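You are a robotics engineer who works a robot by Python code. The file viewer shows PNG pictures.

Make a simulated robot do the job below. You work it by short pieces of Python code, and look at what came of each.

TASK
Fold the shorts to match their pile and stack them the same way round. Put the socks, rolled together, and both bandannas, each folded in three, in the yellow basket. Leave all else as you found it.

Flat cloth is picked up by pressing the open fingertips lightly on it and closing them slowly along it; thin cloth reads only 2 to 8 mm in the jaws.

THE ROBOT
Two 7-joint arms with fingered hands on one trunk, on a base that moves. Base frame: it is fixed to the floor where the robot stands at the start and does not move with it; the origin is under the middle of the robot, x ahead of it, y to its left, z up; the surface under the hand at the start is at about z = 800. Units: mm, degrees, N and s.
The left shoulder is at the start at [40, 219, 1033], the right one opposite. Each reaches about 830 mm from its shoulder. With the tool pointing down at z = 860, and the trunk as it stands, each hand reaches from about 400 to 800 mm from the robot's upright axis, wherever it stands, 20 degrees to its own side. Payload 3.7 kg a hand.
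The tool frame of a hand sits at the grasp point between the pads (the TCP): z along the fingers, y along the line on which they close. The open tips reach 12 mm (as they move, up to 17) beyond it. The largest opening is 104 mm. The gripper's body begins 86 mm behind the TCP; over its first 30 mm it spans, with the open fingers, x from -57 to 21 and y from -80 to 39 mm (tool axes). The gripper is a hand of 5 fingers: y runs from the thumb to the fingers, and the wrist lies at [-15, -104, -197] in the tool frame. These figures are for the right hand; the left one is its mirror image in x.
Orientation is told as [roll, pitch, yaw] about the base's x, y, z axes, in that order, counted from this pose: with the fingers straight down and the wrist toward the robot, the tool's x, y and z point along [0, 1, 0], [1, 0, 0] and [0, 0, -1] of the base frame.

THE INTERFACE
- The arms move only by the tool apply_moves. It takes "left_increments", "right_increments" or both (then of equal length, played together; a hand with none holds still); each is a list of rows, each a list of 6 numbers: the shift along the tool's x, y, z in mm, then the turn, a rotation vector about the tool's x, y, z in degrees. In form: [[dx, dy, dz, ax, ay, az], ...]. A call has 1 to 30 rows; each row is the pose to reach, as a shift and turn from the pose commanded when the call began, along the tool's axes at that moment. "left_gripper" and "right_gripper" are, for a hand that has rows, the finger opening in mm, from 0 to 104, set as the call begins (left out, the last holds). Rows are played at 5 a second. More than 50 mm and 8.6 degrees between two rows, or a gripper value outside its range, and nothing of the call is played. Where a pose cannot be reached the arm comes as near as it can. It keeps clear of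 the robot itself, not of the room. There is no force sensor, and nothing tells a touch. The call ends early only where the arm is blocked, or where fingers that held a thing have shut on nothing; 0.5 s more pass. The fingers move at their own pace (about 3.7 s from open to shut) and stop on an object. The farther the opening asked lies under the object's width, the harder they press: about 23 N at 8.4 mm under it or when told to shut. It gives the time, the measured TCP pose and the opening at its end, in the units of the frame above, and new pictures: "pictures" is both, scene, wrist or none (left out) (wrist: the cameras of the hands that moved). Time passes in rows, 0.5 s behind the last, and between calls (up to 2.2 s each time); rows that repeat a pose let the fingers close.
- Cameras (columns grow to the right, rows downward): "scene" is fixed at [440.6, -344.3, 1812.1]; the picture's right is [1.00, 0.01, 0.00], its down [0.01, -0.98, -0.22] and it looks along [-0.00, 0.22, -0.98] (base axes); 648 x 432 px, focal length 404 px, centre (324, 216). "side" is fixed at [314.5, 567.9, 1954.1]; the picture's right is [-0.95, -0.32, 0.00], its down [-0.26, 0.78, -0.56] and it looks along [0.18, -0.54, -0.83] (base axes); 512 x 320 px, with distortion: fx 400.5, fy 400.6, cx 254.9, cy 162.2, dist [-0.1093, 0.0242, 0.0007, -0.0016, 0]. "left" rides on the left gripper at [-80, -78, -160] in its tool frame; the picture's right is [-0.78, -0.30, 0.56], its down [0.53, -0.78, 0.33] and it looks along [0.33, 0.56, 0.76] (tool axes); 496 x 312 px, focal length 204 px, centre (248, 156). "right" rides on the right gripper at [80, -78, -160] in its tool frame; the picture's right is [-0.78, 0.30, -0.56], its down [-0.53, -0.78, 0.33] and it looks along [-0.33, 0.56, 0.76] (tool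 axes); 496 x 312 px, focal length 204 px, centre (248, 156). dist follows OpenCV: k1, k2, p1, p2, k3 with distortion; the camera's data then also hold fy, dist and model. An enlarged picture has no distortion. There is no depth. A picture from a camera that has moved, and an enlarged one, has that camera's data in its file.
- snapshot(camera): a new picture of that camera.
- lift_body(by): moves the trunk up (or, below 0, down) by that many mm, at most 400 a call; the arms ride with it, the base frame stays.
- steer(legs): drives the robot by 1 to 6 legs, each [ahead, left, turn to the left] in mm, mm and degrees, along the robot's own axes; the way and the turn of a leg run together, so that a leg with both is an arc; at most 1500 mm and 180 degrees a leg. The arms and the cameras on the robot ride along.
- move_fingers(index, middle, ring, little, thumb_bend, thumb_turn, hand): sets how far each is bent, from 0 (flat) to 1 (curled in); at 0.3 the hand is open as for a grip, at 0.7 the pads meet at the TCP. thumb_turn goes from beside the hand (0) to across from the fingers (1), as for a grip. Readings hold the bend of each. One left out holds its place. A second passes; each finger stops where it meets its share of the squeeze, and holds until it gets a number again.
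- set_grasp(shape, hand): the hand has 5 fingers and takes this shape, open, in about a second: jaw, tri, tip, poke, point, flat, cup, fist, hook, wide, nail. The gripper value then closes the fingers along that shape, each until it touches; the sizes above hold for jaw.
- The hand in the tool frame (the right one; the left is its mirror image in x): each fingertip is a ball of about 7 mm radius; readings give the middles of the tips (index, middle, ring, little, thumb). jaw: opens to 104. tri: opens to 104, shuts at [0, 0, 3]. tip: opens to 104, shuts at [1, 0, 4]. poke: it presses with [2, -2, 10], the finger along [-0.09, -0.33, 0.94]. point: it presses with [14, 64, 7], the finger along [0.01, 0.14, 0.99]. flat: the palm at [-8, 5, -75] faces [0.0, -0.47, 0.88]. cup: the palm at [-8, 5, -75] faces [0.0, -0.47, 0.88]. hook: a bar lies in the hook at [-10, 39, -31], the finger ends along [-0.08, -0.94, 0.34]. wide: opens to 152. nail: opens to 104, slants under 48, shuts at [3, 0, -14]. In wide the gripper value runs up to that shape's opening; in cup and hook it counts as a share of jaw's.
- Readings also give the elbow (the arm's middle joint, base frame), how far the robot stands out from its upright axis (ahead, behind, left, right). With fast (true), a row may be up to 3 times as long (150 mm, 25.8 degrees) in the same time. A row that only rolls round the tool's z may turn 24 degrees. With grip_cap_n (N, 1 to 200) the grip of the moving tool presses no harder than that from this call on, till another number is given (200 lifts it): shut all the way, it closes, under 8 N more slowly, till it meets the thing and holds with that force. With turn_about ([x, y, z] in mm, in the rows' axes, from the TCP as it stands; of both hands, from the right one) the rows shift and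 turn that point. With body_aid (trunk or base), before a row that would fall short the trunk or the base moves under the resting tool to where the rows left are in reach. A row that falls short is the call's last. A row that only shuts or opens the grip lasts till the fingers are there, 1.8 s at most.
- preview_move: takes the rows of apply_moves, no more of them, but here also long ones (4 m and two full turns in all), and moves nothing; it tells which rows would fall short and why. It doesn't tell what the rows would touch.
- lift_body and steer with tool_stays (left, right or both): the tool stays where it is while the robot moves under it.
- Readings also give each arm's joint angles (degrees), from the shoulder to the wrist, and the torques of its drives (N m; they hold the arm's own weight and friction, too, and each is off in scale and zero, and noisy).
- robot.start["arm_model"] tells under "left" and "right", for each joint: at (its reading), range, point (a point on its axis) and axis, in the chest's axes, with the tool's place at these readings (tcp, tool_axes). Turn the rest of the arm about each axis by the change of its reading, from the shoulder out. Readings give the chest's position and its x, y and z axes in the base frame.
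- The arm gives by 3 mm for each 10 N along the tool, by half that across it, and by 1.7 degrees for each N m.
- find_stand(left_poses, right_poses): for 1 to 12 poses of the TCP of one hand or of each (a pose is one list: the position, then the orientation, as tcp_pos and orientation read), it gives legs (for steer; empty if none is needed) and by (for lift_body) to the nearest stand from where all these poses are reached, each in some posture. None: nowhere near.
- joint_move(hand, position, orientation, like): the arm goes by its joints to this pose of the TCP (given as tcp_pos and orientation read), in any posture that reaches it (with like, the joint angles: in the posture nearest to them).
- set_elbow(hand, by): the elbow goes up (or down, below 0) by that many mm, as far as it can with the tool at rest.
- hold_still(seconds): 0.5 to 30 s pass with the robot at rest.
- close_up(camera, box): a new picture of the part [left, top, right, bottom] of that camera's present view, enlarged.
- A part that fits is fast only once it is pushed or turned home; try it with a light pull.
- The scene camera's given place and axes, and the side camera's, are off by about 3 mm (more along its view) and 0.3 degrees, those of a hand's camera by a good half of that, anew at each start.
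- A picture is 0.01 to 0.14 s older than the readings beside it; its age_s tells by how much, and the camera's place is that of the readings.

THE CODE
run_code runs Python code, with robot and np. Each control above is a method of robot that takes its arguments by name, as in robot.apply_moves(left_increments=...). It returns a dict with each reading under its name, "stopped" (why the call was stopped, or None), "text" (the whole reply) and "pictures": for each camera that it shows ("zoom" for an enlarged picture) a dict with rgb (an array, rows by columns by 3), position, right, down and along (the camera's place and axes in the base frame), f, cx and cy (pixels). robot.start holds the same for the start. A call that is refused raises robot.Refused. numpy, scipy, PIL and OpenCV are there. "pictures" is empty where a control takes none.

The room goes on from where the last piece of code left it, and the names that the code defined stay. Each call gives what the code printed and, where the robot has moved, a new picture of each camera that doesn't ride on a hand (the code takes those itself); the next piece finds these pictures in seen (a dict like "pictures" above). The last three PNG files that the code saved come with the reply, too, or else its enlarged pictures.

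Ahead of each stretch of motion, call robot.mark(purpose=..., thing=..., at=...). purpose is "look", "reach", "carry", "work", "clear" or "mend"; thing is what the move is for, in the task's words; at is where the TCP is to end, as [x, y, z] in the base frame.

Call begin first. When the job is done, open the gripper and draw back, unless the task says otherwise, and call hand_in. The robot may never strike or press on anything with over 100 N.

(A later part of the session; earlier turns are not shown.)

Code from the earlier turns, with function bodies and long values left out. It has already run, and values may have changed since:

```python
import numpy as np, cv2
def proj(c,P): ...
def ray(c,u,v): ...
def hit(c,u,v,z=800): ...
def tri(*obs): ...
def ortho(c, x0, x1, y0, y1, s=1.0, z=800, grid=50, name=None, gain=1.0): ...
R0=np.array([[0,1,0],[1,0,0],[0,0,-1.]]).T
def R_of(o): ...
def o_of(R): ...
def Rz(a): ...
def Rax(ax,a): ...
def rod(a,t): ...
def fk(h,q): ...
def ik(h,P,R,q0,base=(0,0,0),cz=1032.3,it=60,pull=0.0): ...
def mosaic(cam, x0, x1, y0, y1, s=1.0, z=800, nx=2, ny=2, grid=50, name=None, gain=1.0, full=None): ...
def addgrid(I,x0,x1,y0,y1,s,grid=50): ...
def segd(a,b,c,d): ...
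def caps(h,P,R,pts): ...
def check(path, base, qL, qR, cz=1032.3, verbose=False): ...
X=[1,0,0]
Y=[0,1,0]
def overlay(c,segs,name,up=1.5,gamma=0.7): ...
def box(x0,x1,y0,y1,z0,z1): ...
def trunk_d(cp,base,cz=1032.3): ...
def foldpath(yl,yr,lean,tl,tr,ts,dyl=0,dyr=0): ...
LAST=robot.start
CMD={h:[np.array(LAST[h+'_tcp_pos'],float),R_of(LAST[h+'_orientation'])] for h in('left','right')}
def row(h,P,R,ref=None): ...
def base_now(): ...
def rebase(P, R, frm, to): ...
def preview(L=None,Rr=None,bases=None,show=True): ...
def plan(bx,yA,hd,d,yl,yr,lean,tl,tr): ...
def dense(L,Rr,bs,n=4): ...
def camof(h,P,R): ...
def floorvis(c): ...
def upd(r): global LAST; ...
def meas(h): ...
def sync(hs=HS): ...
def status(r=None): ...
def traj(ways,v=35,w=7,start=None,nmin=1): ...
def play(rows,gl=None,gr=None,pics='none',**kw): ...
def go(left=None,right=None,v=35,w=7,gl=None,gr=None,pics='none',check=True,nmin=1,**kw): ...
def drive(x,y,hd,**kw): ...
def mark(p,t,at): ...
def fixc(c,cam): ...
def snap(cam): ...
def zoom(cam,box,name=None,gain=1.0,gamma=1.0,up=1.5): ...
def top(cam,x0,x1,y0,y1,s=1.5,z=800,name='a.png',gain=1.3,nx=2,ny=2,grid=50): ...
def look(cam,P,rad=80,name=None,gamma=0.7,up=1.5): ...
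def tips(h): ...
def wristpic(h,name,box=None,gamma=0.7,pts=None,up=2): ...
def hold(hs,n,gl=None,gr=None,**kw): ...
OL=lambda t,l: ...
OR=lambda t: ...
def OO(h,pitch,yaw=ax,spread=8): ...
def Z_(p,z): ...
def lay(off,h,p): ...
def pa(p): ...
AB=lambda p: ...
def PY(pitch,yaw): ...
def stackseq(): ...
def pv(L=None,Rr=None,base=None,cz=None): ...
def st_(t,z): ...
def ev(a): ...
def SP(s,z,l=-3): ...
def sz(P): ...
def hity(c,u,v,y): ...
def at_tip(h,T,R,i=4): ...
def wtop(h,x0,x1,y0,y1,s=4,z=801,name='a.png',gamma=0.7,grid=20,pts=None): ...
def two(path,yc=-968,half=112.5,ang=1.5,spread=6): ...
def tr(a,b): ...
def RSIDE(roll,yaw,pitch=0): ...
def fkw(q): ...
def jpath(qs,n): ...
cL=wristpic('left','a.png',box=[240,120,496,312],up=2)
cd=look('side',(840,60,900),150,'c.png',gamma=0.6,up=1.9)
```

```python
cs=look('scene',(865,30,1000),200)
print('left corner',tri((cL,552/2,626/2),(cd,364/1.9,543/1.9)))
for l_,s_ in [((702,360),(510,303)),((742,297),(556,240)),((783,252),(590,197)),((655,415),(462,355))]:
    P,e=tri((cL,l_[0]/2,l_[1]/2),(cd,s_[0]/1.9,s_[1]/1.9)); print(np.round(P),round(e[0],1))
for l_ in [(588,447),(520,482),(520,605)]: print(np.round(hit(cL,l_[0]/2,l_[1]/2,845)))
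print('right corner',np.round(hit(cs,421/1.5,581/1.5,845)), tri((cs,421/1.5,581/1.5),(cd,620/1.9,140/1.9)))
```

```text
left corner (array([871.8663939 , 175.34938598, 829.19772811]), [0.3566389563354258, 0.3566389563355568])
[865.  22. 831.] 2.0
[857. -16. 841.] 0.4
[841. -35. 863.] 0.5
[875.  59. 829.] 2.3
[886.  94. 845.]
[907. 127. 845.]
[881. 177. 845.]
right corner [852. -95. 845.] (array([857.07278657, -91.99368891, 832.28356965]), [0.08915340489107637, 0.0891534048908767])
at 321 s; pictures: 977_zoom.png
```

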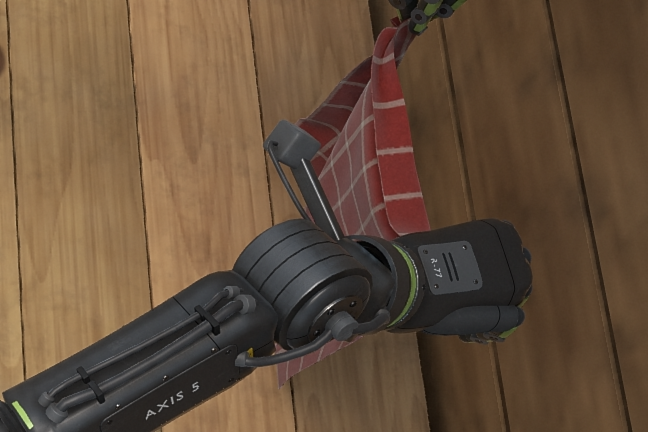

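```python
def two2(path):
    L=[];Rr=[]
    for x,yc,z,pt,yl in path:
        L.append((np.array([x,yc+122.,z]),PY(pt,yl))); Rr.append((np.array([x,yc-122.,z]),PY(pt,10)))
    return dict(left=L,right=Rr)
w=two2([(888,42,1112,30,-22),(878,30,1092,29,-20),(825,-15,1050,24,-16),(750,-40,985,17,-14),(655,-45,900,9,-12),(585,-45,850,2,-12),(535,-45,829,-4,-12)])
print(pv(w['left'],w['right']))
b=tuple(base_now()); path,bb=dense([meas('left')]+w['left'],[meas('right')]+w['right'],[b]*8,n=2)
print(check(path,bb,LAST['left_joint angles'],LAST['right_joint angles'],cz=1038)[0])
mark('work','red bandanna',w['left'][-1][0])
r=go(**w,v=[14,14,24,28,30,26,18])
status()
top('scene',480,960,-260,180,s=2,name='a.png')
look('side',(700,-40,810),230,'b.png',gamma=0.7,up=1.9)
wristpic('left','c.png')
```

```text
[]
{'err': 0, 'arm': 68, 'trunk': 168, 'low': 1015, 'lim': 10, 'ymin': -468}
t 327.0 stopped None base [130.2, 18.1, 0.3] chest z 1038.5
  left [540.1, 61.8, 827.1] [-0.2, 3.5, -9.8] w 0.0 cmd-meas [-5.1 15.2  1.9] q [105, 30, -108, 125, 60, -73, 92] elb [440, 377, 1108]
  right [535.0, -167.9, 830.2] [-0.4, 3.7, 9.7] w 0.0 cmd-meas [ 0.   0.9 -1.2] q [119, 56, -125, 133, 61, -60, 76] elb [341, -455, 1123]
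at 327 s; pictures: scene, side, a.png, b.png, c.png
```

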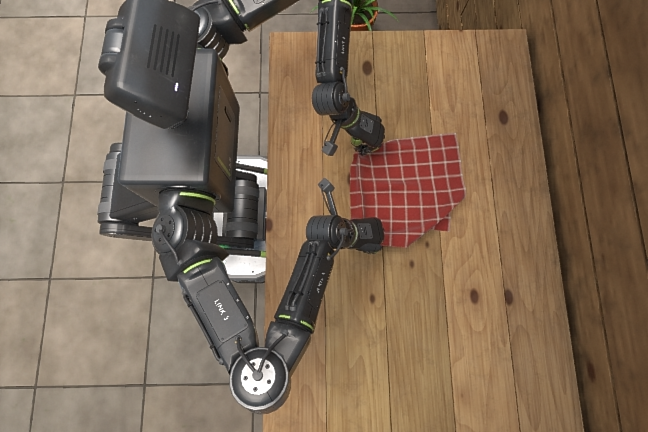

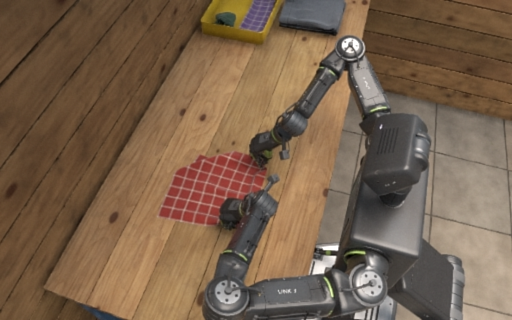

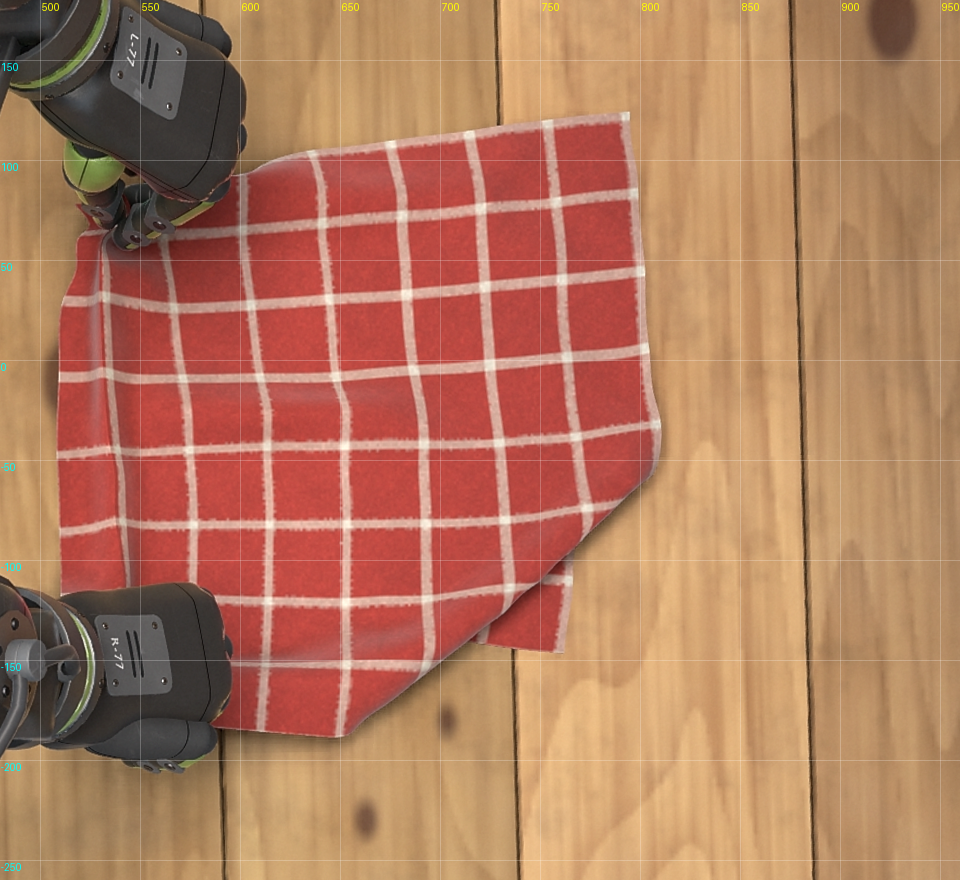

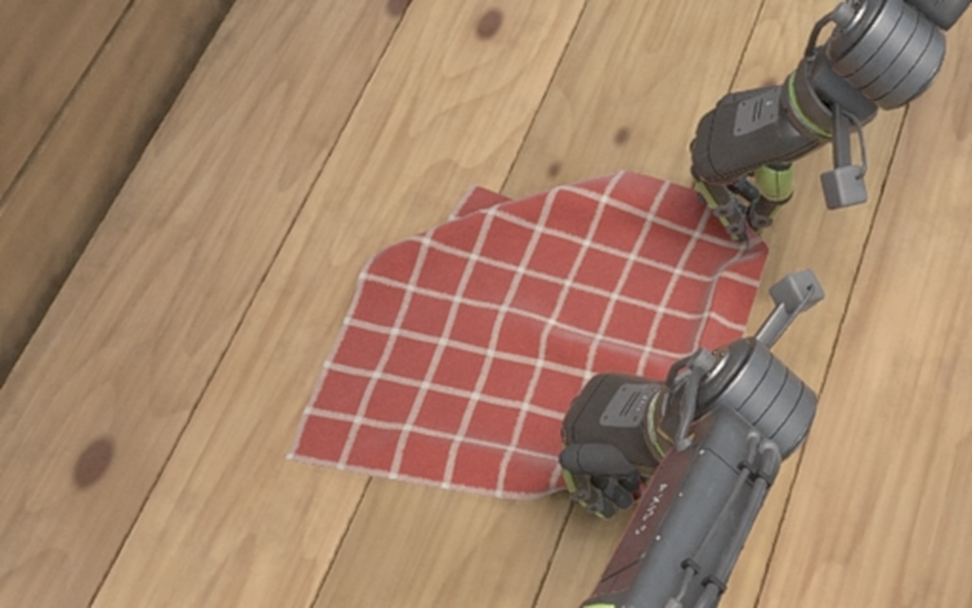

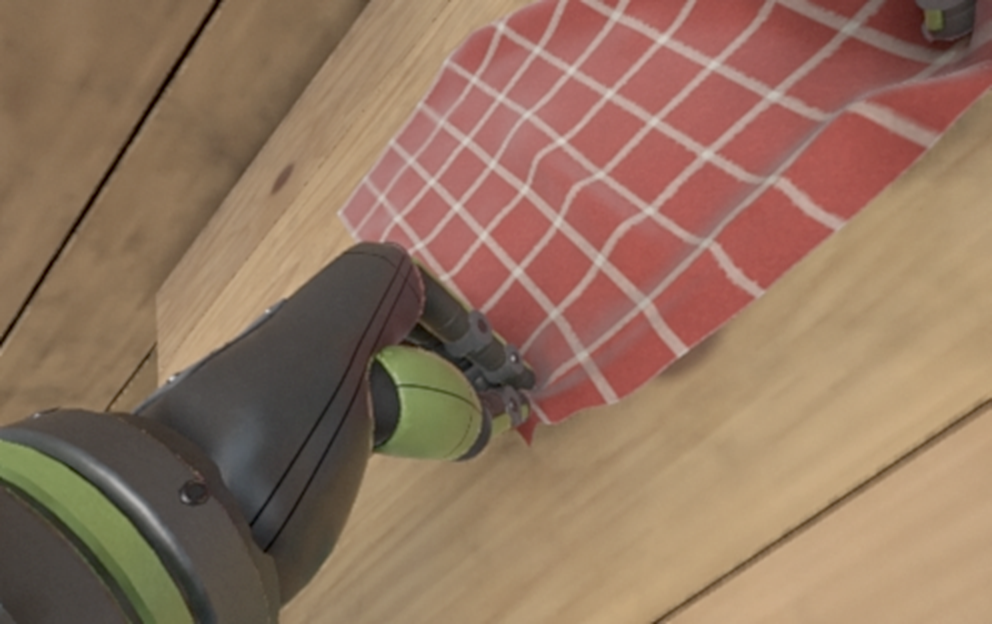

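```python
print(LAST['text'][:1500])
s=robot.snapshot(camera='left'); print(s['text'][:600]); print(list(s.keys()))
```

```text
clock: 327.0
left_tcp_pos: [540.1, 61.8, 827.1]
left_orientation: [-0.2, 3.5, -9.8]
left_grip_width: 0.0
left_shape: jaw
left_bend: [0.7, 0.71, 0.72, 0.72, 0.7, 1.0]
left_fingertips: [[-7.1, 2.1, 3.5], [10.8, 3.4, 5.0], [27.7, -0.7, 0.1], [43.1, 2.2, -11.8], [0.5, -7.4, 2.7]]
left_joint angles: [105.1, 29.5, -107.5, 124.6, 60.5, -72.6, 92.4]
left_joint torques: [12.63, -0.04, 6.65, 0.54, -0.71, 0.01, 0.19]
left_elbow: [440.0, 376.9, 1108.1]
right_tcp_pos: [535.0, -167.9, 830.2]
right_orientation: [-0.4, 3.7, 9.7]
right_grip_width: 0.0
right_shape: jaw
right_bend: [0.67, 0.72, 0.72, 0.72, 0.73, 1.0]
right_fingertips: [[8.5, 3.7, 5.6], [-9.2, -1.1, 3.7], [-28.3, 0.7, 0.2], [-42.8, 1.1, -12.0], [2.2, -4.0, 1.8]]
right_joint angles: [119.3, 55.9, -124.7, 133.4, 61.0, -60.5, 76.5]
right_joint torques: [12.8, -5.2, 6.06, -1.09, -0.6, 0.19, 0.0]
right_elbow: [340.9, -455.1, 1123.0]
left joints allow a turn about the tool's z of: [230.0, -100.0]
right joints allow a turn about the tool's z of: [110.0, -230.0]
trunk travel left (down, up): [-275.0, 196.0]
robot x, y, heading: [130.2, 18.1, 0.3]
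stands out: [460.0, 410.0, 430.0, 550.0]
chest position: [126.8, 15.3, 1038.5]
chest axes: [[1.0, 0.0065, -0.0014], [-0.0065, 1.0, 0.0007], [0.0014, -0.0007, 1.0]]
taken
['stopped', 'text', 'taken', 'pictures']
at 327 s; pictures: none, as the robot has not moved
```

```python
c=robot.snapshot(camera='left')['pictures']['left']
P,R=meas('left'); print(np.round(c['position'],1), np.round(P+R@np.array([-80,-78,-160]),1), np.round(CMD['left'][0]+CMD['left'][1]@np.array([-80,-78,-160]),1))
look('side',(450,200,1000),330,'a.png',gamma=0.6,up=1.9)
look('scene',(450,150,1000),280,'b.png',gamma=0.6)
```

```text
[459.8  -5.5 992.2] [459.5  -4.9 991.8] [453.2  12.6 994.1]
at 327 s; pictures: a.png, b.png
```

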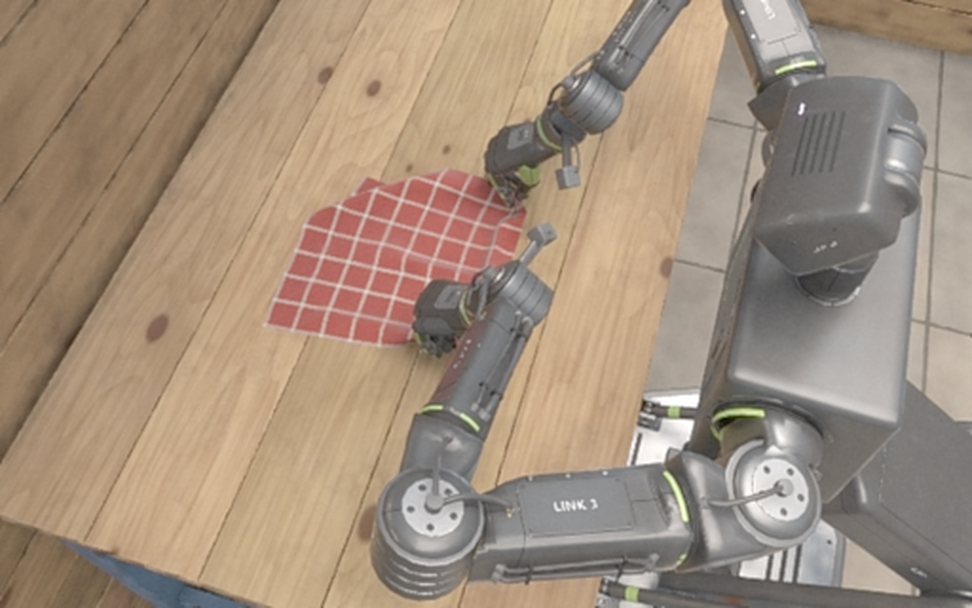

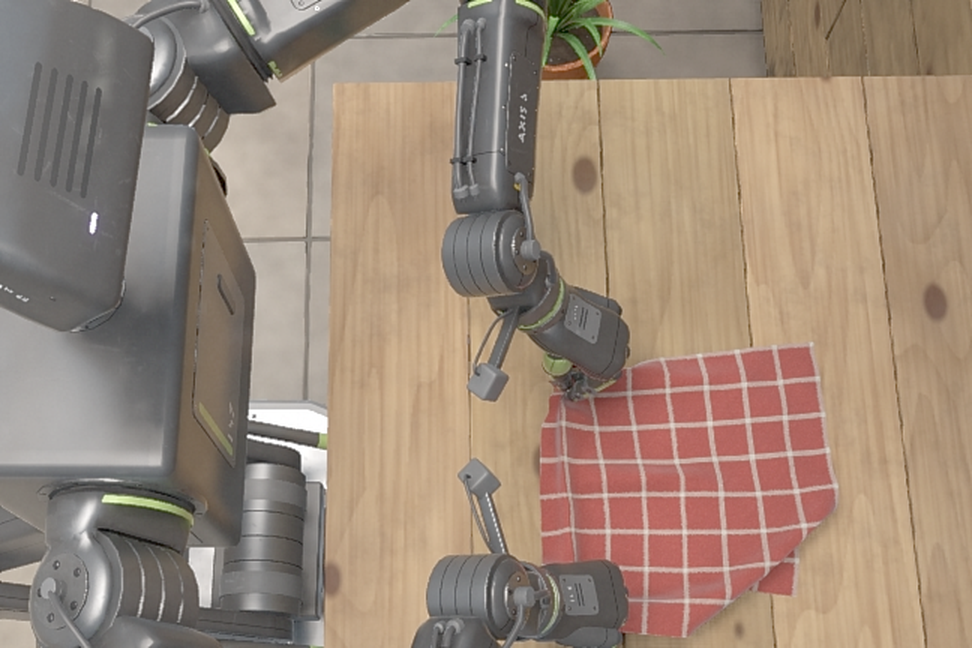

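```python
sync(['left'])
PRc,RRc=CMD['right']
Rb=Rz(20)@Rax(Y,6)@Rax(X,-7)@R0
tipo=np.array([5.6,28.6,3.9])
Pb=np.array([750,-139,807.5])-Rb@tipo
mark('reach','red bandanna corner',Pb)
r=go(right=[(PRc+[-3,0,0],RRc),(PRc+[-12,-2,4],RRc),(PRc+[-6,0,38],PY(-2,10)),(np.array([660,-160,875.]),Rz(18)@Rax(Y,4)@Rax(X,-4)@R0),(Pb+[-2,-2,18],Rb)],v=[1.2,4,14,35,22],gr=42)
status(); print(np.round(tips('right'),1))
wtop('right',680,840,-220,-80,s=5,name='a.png',pts=tips('right')[[0,1,2,4]])
top('scene',480,960,-260,180,s=2,name='b.png')
```

```text
t 331.6 stopped None base [130.2, 18.1, 0.3] chest z 1037.9
  left [539.9, 62.1, 827.1] [-0.2, 3.5, -9.8] w 0.0 cmd-meas [ 0.2 -0.3  0. ] q [106, 29, -108, 125, 61, -72, 93] elb [439, 376, 1112]
  right [722.9, -155.8, 834.8] [-7.1, 6.2, 19.6] w 43.0 cmd-meas [ 0.6  0.5 -1.8] q [110, 34, -120, 86, 84, -50, 35] elb [429, -363, 1122]
[[ 746.3 -141.5  826.6]
 [ 753.  -157.   829. ]
 [ 759.1 -172.5  835.9]
 [ 766.  -183.7  848.5]
 [ 695.5 -166.8  835. ]]
at 332 s; pictures: scene, side, a.png, b.png
```

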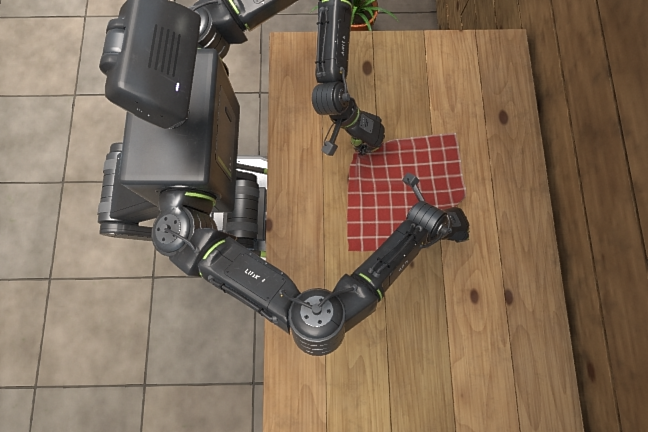

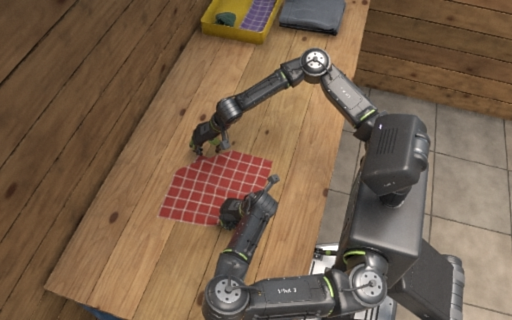

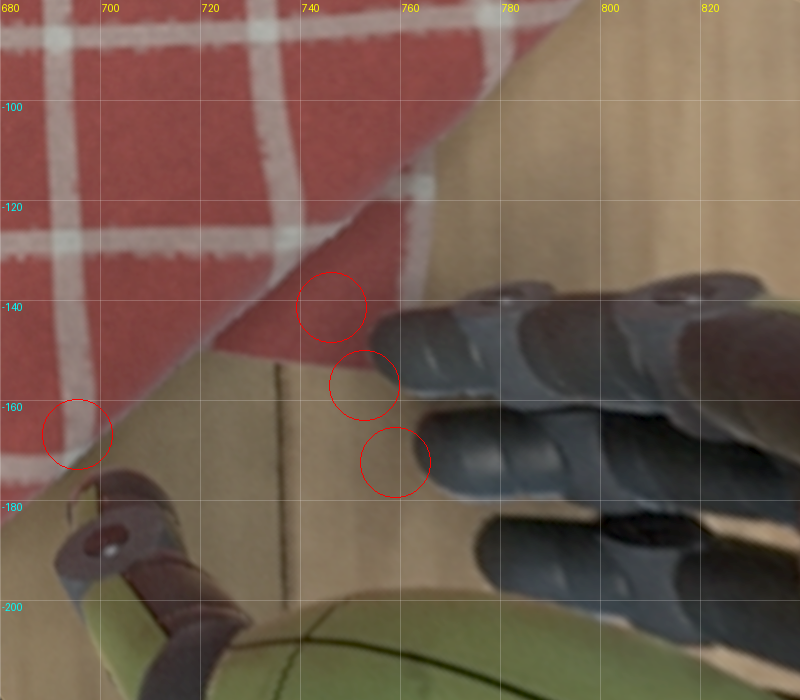

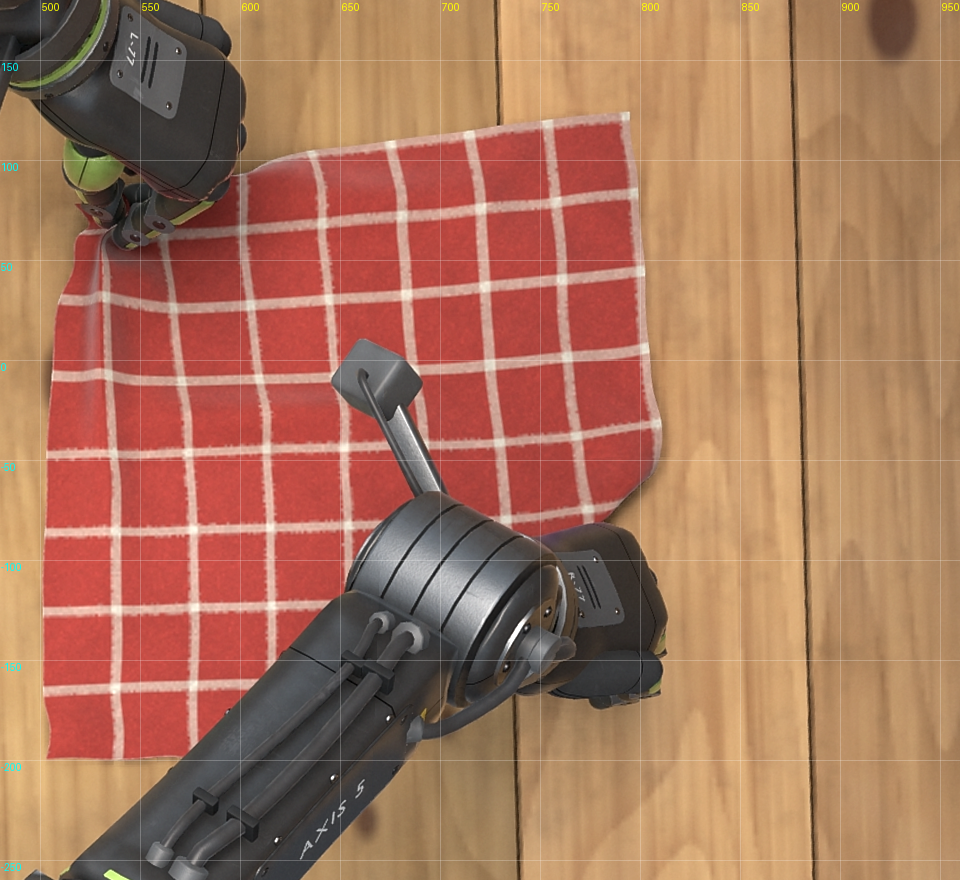

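```python
Pb,_=at_tip('right',[754,-143.5,803.3],Rb,0)
P2,_=at_tip('right',[817,-185,803.3],Rb,0)
mark('work','red bandanna corner',P2)
r=go(right=[(Pb+[0,0,8],Rb),(Pb,Rb)],v=[12,5])
status(); print(np.round(tips('right')[0],1))
r=go(right=[(P2,Rb)],v=12)
status(); print(np.round(tips('right')[0],1))
wristpic('right','a.png')
look('side',(700,-40,810),230,'b.png',gamma=0.7,up=1.9)
top('scene',480,960,-260,180,s=2,name='c.png')
```

```text
t 332.9 stopped None base [130.2, 18.1, 0.3] chest z 1037.9
  left [540.1, 62.4, 827.4] [-0.2, 3.5, -9.8] w 0.0 cmd-meas [ 0.  -0.6 -0.3] q [106, 29, -108, 125, 61, -72, 93] elb [439, 376, 1112]
  right [731.7, -157.2, 816.7] [-7.1, 5.6, 19.7] w 42.7 cmd-meas [-1.1 -0.8 -5.3] q [107, 33, -120, 84, 82, -48, 35] elb [434, -360, 1110]
[ 754.7 -143.2  809.2]
t 334.7 stopped None base [130.2, 18.1, 0.3] chest z 1037.9
  left [539.9, 62.4, 827.4] [-0.2, 3.5, -9.8] w 0.0 cmd-meas [ 0.2 -0.6 -0.3] q [106, 29, -108, 125, 61, -72, 93] elb [440, 376, 1112]
  right [793.8, -198.0, 817.5] [-7.0, 5.5, 20.1] w 42.5 cmd-meas [-0.2 -1.5 -6.1] q [100, 30, -114, 62, 93, -48, 13] elb [449, -342, 1081]
[ 817.4 -183.6  810.3]
at 335 s; pictures: scene, side, a.png, b.png, c.png
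```

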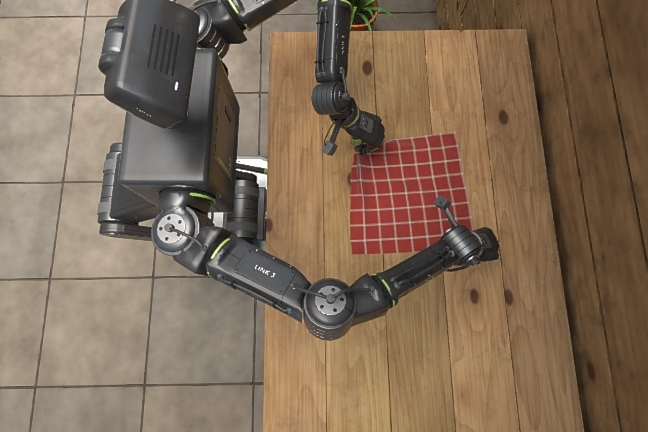

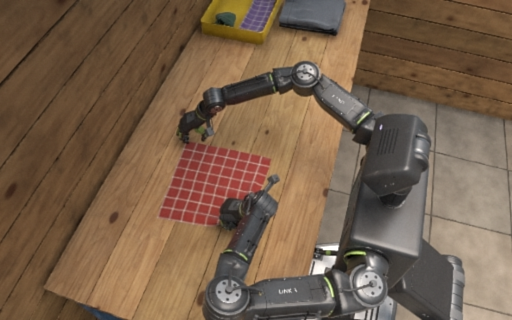

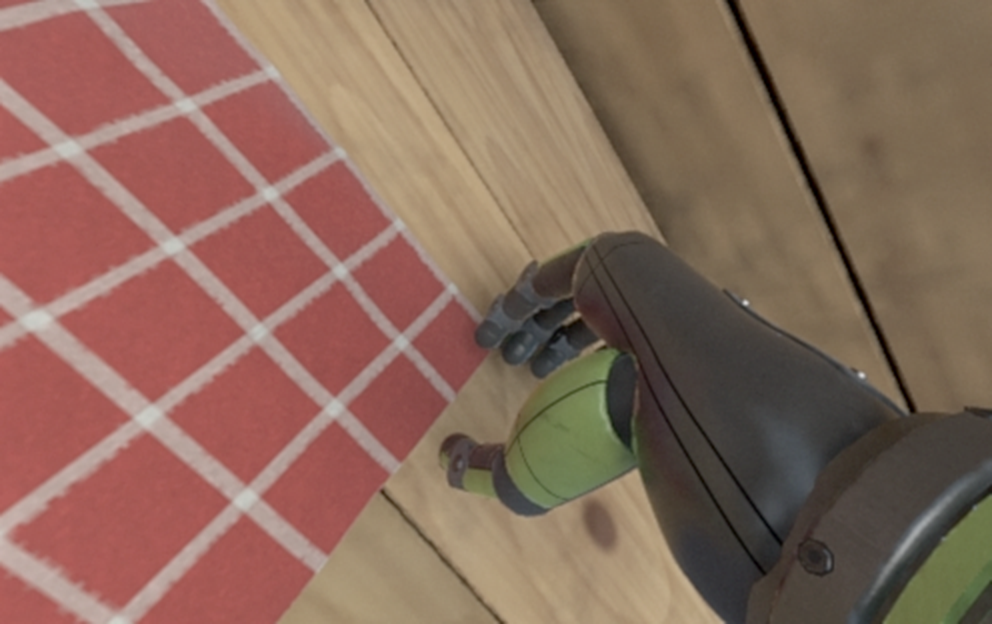

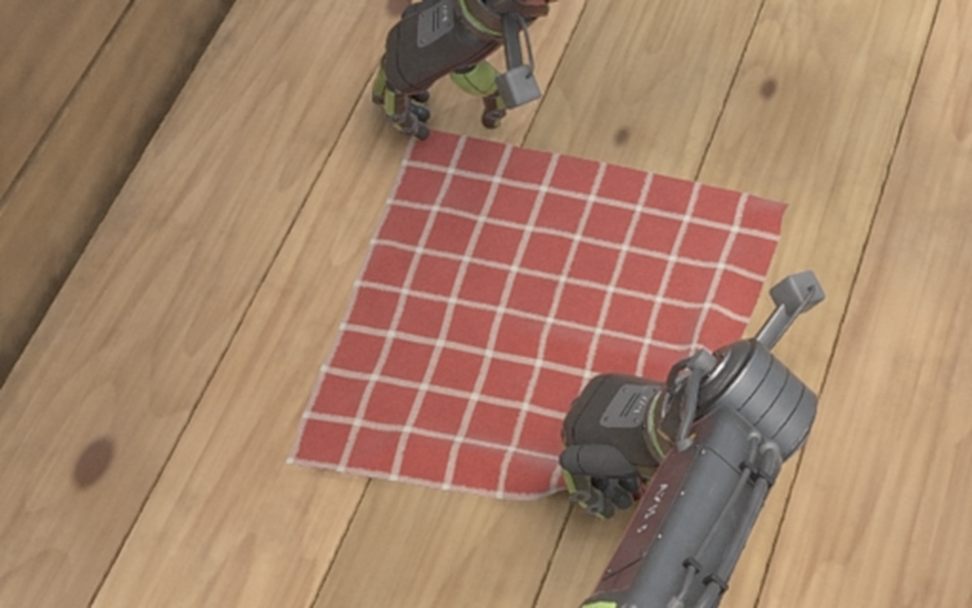

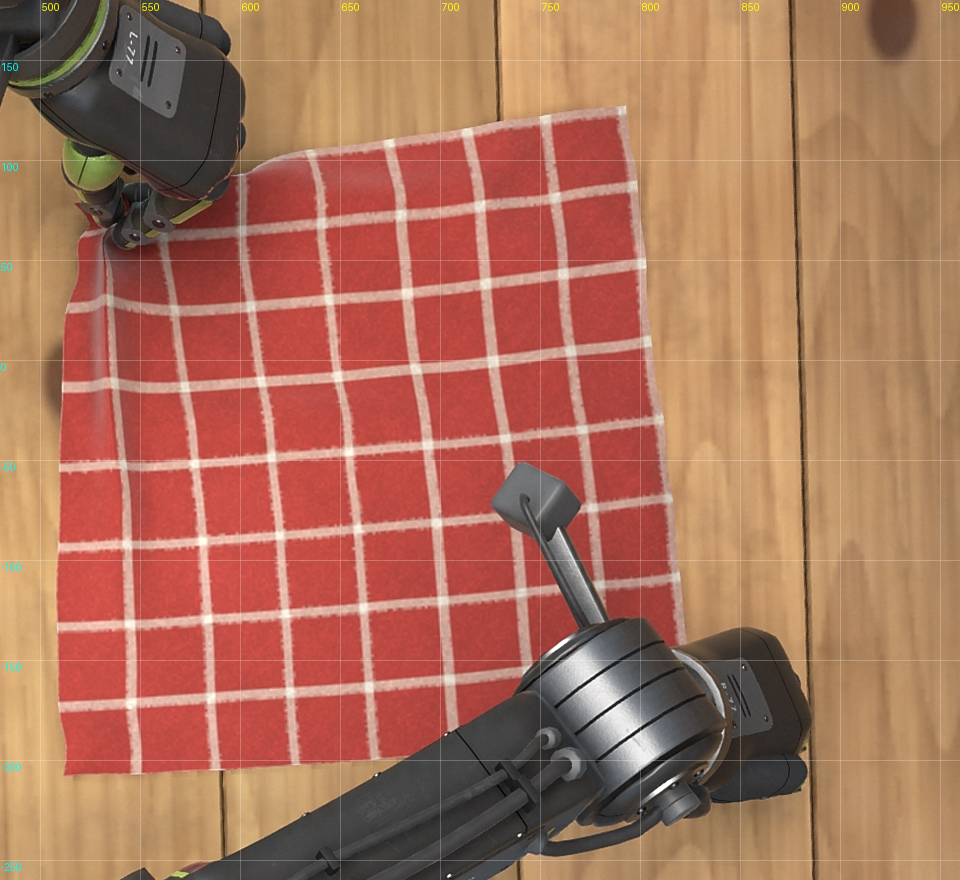

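```python
RL=PY(0,0); RR=PY(0,11.5)
PL=np.array([697.7,73.4,810.]); PR=np.array([720,-155,809.5])
PLc,RLc=CMD['left']; PRc,RRc=CMD['right']
mark('reach','red bandanna',PL)
r=go(left=[(PLc+[-4,1,0],RLc),(PLc+[-18,6,5],RLc),(PLc+[-12,6,40],PY(-2,-8)),(PL+[-60,0,60],RL),(PL+[0,0,16],RL)],
     right=[(PRc+[0,0,12],RRc),(PRc+[-3,3,26],RRc),(PRc+[-20,12,42],Rz(17)@Rax(Y,4)@Rax(X,-4)@R0),(PR+[15,-10,45],RR),(PR+[0,0,16],RR)],v=[2.4,5,14,35,22],gl=42,gr=42)
status()
wtop('left',630,830,0,160,s=4.5,name='a.png',pts=tips('left')[[0,1,2,4]])
wtop('right',650,850,-230,-70,s=4.5,name='b.png',pts=tips('right')[[0,1,2,4]])
top('scene',480,860,-230,170,s=2.2,name='c.png')
```

```text
t 339.8 stopped None base [130.2, 18.1, 0.3] chest z 1037.1
  left [697.7, 73.3, 825.7] [0.4, 0.1, -0.3] w 43.0 cmd-meas [0.  0.1 0.3] q [102, 22, -109, 92, 63, -64, 79] elb [459, 341, 1093]
  right [719.5, -155.5, 827.0] [-0.3, -0.1, 11.5] w 43.0 cmd-meas [ 0.5  0.5 -1.5] q [109, 38, -121, 93, 74, -45, 54] elb [416, -385, 1114]
at 340 s; pictures: scene, side, a.png, b.png, c.png
```

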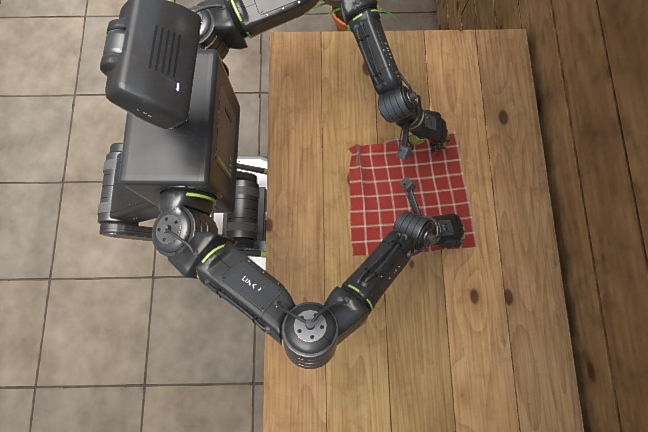

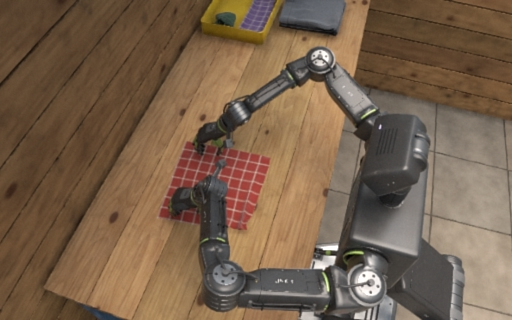

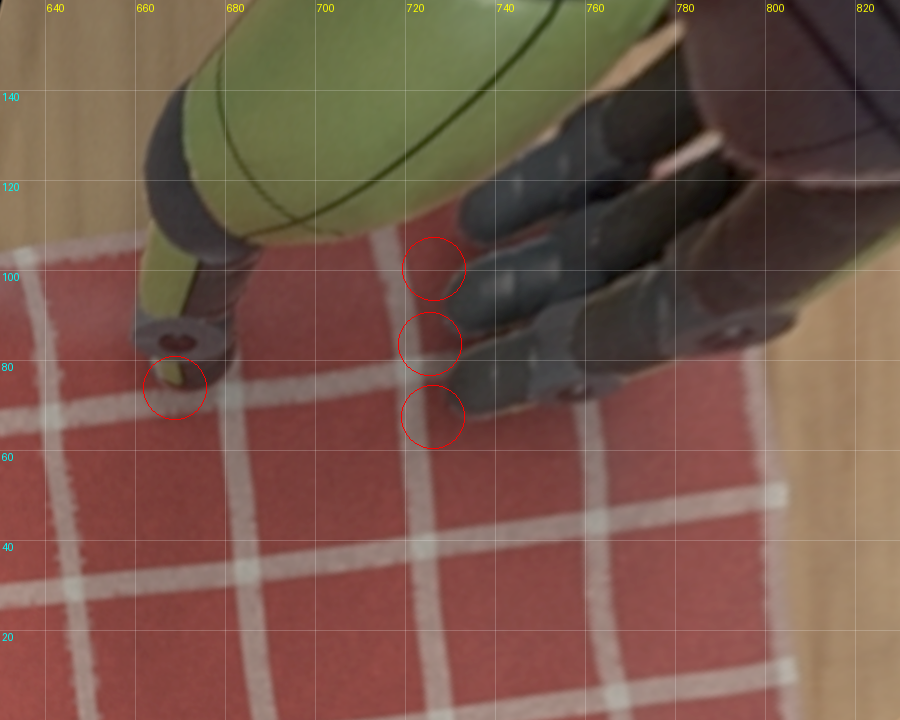

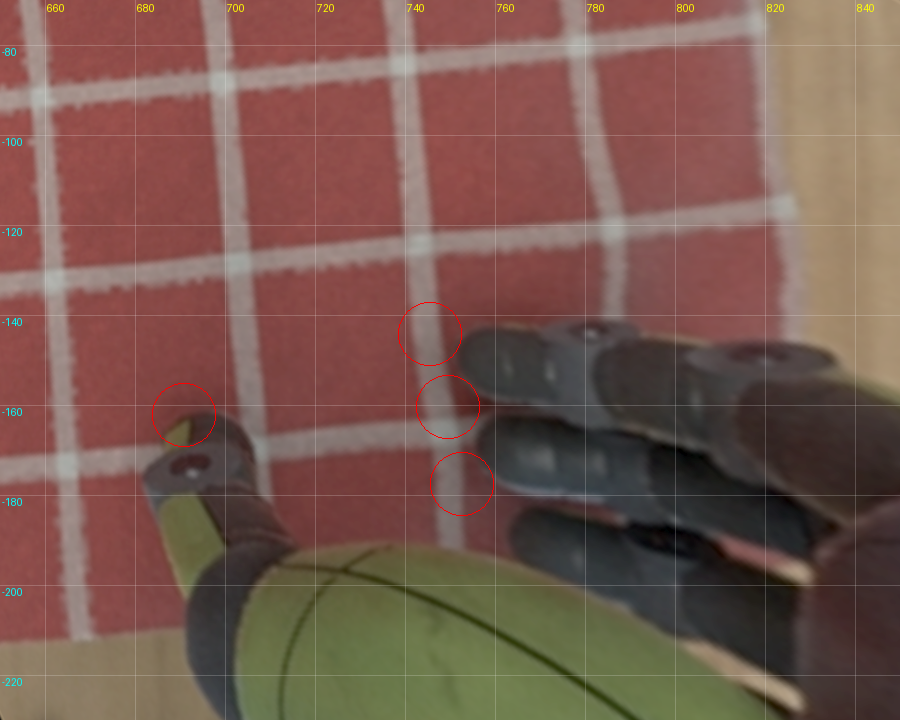

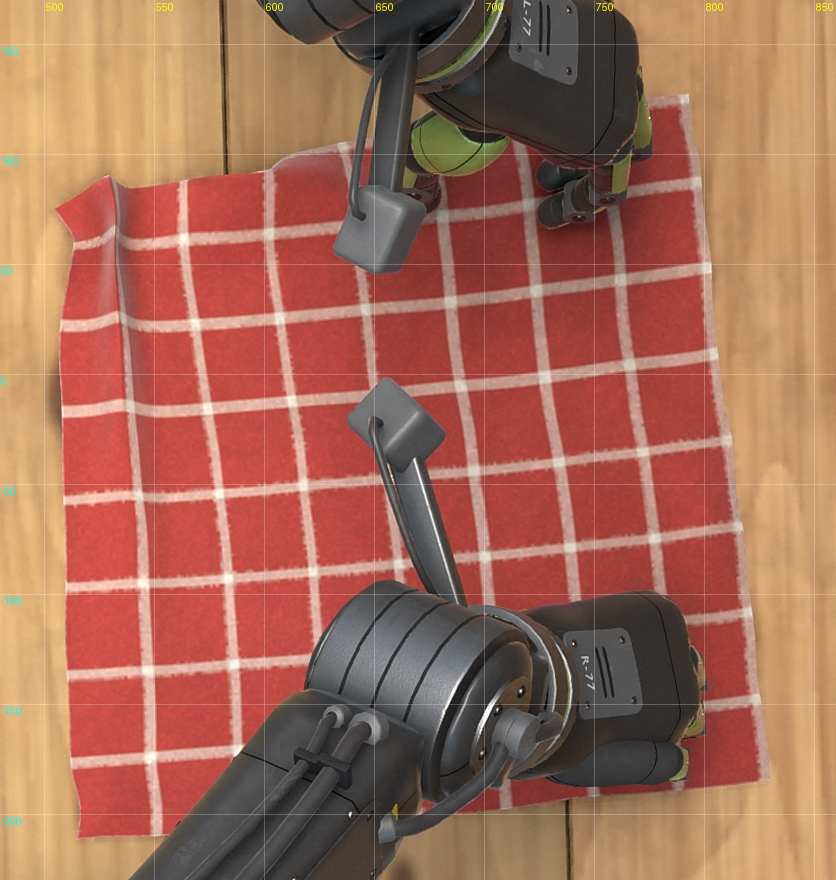

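```python
PL=np.array([698.2,73.6,810.]); PR=np.array([723,-157,809.8])
r=go(left=[(PL+[0,0,6],RL),(PL,RL)],right=[(PR+[0,0,6],RR),(PR,RR)],v=[9,5])
status()
mark('work','red bandanna',PL)
r=hold(['left','right'],1,gl=0,gr=0)
status(); print(LAST['left_fingertips'],LAST['right_fingertips'])
wristpic('left','a.png',box=[170,100,370,250],up=2)
wristpic('right','b.png',box=[126,100,326,250],up=2)
top('scene',480,860,-230,170,s=2.2,name='c.png')
```

```text
t 340.8 stopped None base [130.2, 18.1, 0.3] chest z 1037.3
  left [698.6, 73.5, 813.7] [0.2, -0.3, -0.3] w 42.6 cmd-meas [-0.4  0.1 -3.7] q [100, 22, -109, 92, 61, -64, 80] elb [460, 341, 1085]
  right [723.0, -157.8, 813.3] [-0.3, -0.3, 11.5] w 42.8 cmd-meas [ 0.   0.8 -3.5] q [107, 38, -121, 91, 72, -43, 54] elb [420, -383, 1106]
t 343.4 stopped None base [130.1, 18.1, 0.3] chest z 1037.2
  left [698.7, 72.8, 814.2] [0.0, -0.2, -0.3] w 0.0 cmd-meas [-0.5  0.8 -4.2] q [100, 22, -109, 92, 61, -64, 80] elb [460, 340, 1085]
  right [722.8, -156.6, 813.8] [-0.3, -0.2, 11.5] w 0.0 cmd-meas [ 0.2 -0.4 -4. ] q [107, 38, -121, 91, 72, -43, 54] elb [420, -382, 1106]
[[-6.0, 3.2, 4.0], [10.6, 3.9, 4.5], [26.4, -1.1, 1.1], [42.7, 0.9, -11.8], [0.4, -10.2, 4.0]] [[6.5, 3.4, 4.2], [-11.5, 3.1, 3.7], [-27.9, 0.3, 0.3], [-41.9, 1.5, -12.4], [-1.2, -7.3, 4.1]]
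at 344 s; pictures: scene, side, a.png, b.png, c.png
```

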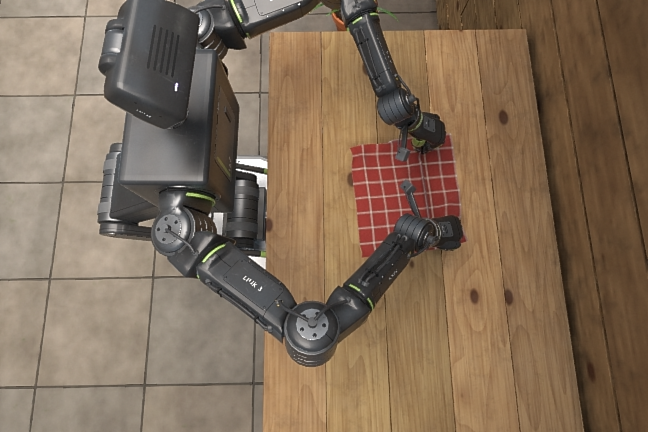

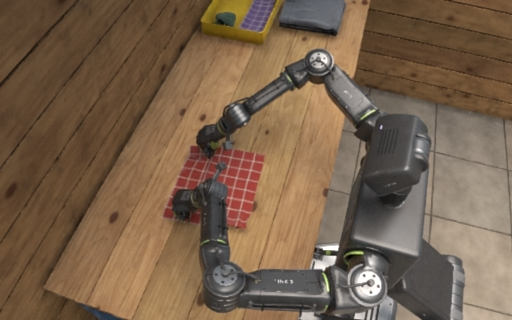

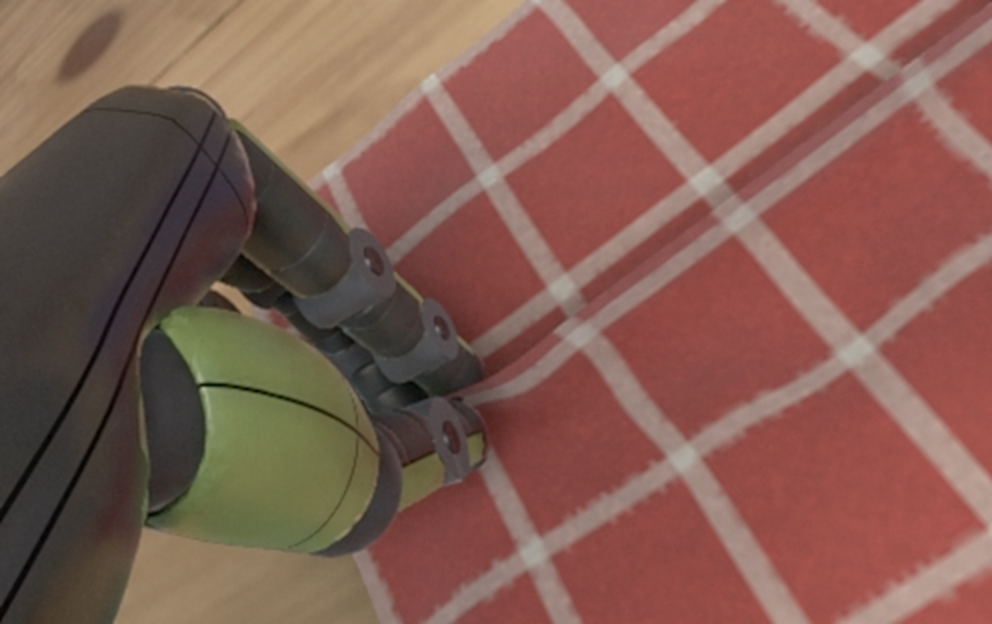

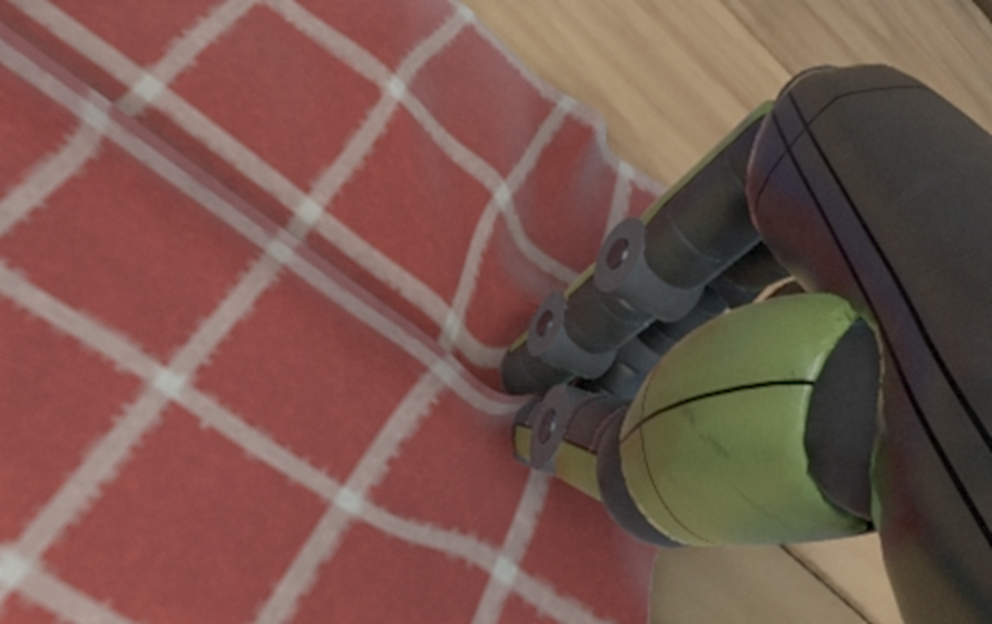

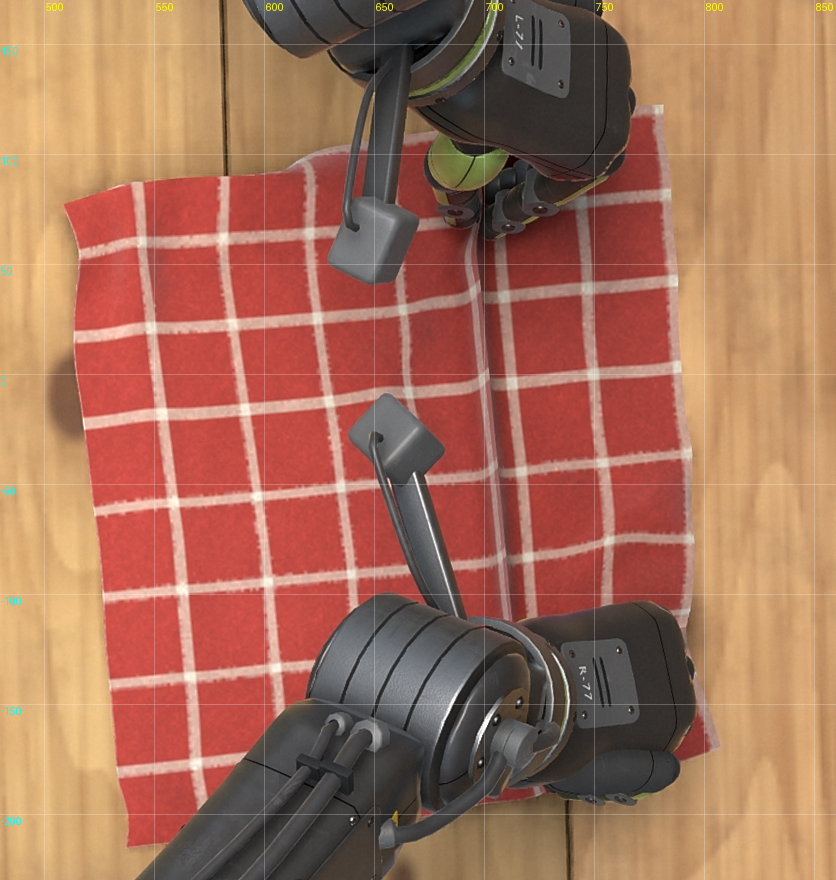

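```python
mark('carry','red bandanna',(810,110,1115))
r=go(left=[(PL+[0,0,26],RL),(np.array([700,78,930.]),PY(4,-1)),(np.array([740,92,1030.]),PY(11,-3)),(np.array([810,111,1115.]),PY(20,-4.5))],
     right=[(PR+[0,0,26],RR),(np.array([720,-152.5,930.]),PY(4,10.5)),(np.array([753,-139,1030.]),PY(11,9)),(np.array([816,-120,1115.]),PY(20,7.5))],v=[12,28,32,28])
status()
cL=wristpic('left','a.png'); cR=wristpic('right','b.png')
cd=look('side',(810,60,980),160,'c.png',gamma=0.7,up=1.9)
```

```text
t 346.8 stopped None base [130.2, 18.1, 0.3] chest z 1037.3
  left [809.7, 111.0, 1114.5] [0.1, -19.8, -4.4] w 0.0 cmd-meas [ 0.3 -0.   0.5] q [119, 20, -97, 64, 75, -62, 46] elb [432, 325, 1184]
  right [815.9, -118.8, 1116.1] [-0.1, -19.8, 7.4] w 0.0 cmd-meas [ 0.1 -1.2 -1.1] q [124, 25, -108, 64, 86, -53, 39] elb [415, -316, 1200]
at 348 s; pictures: scene, side, a.png, b.png, c.png
```

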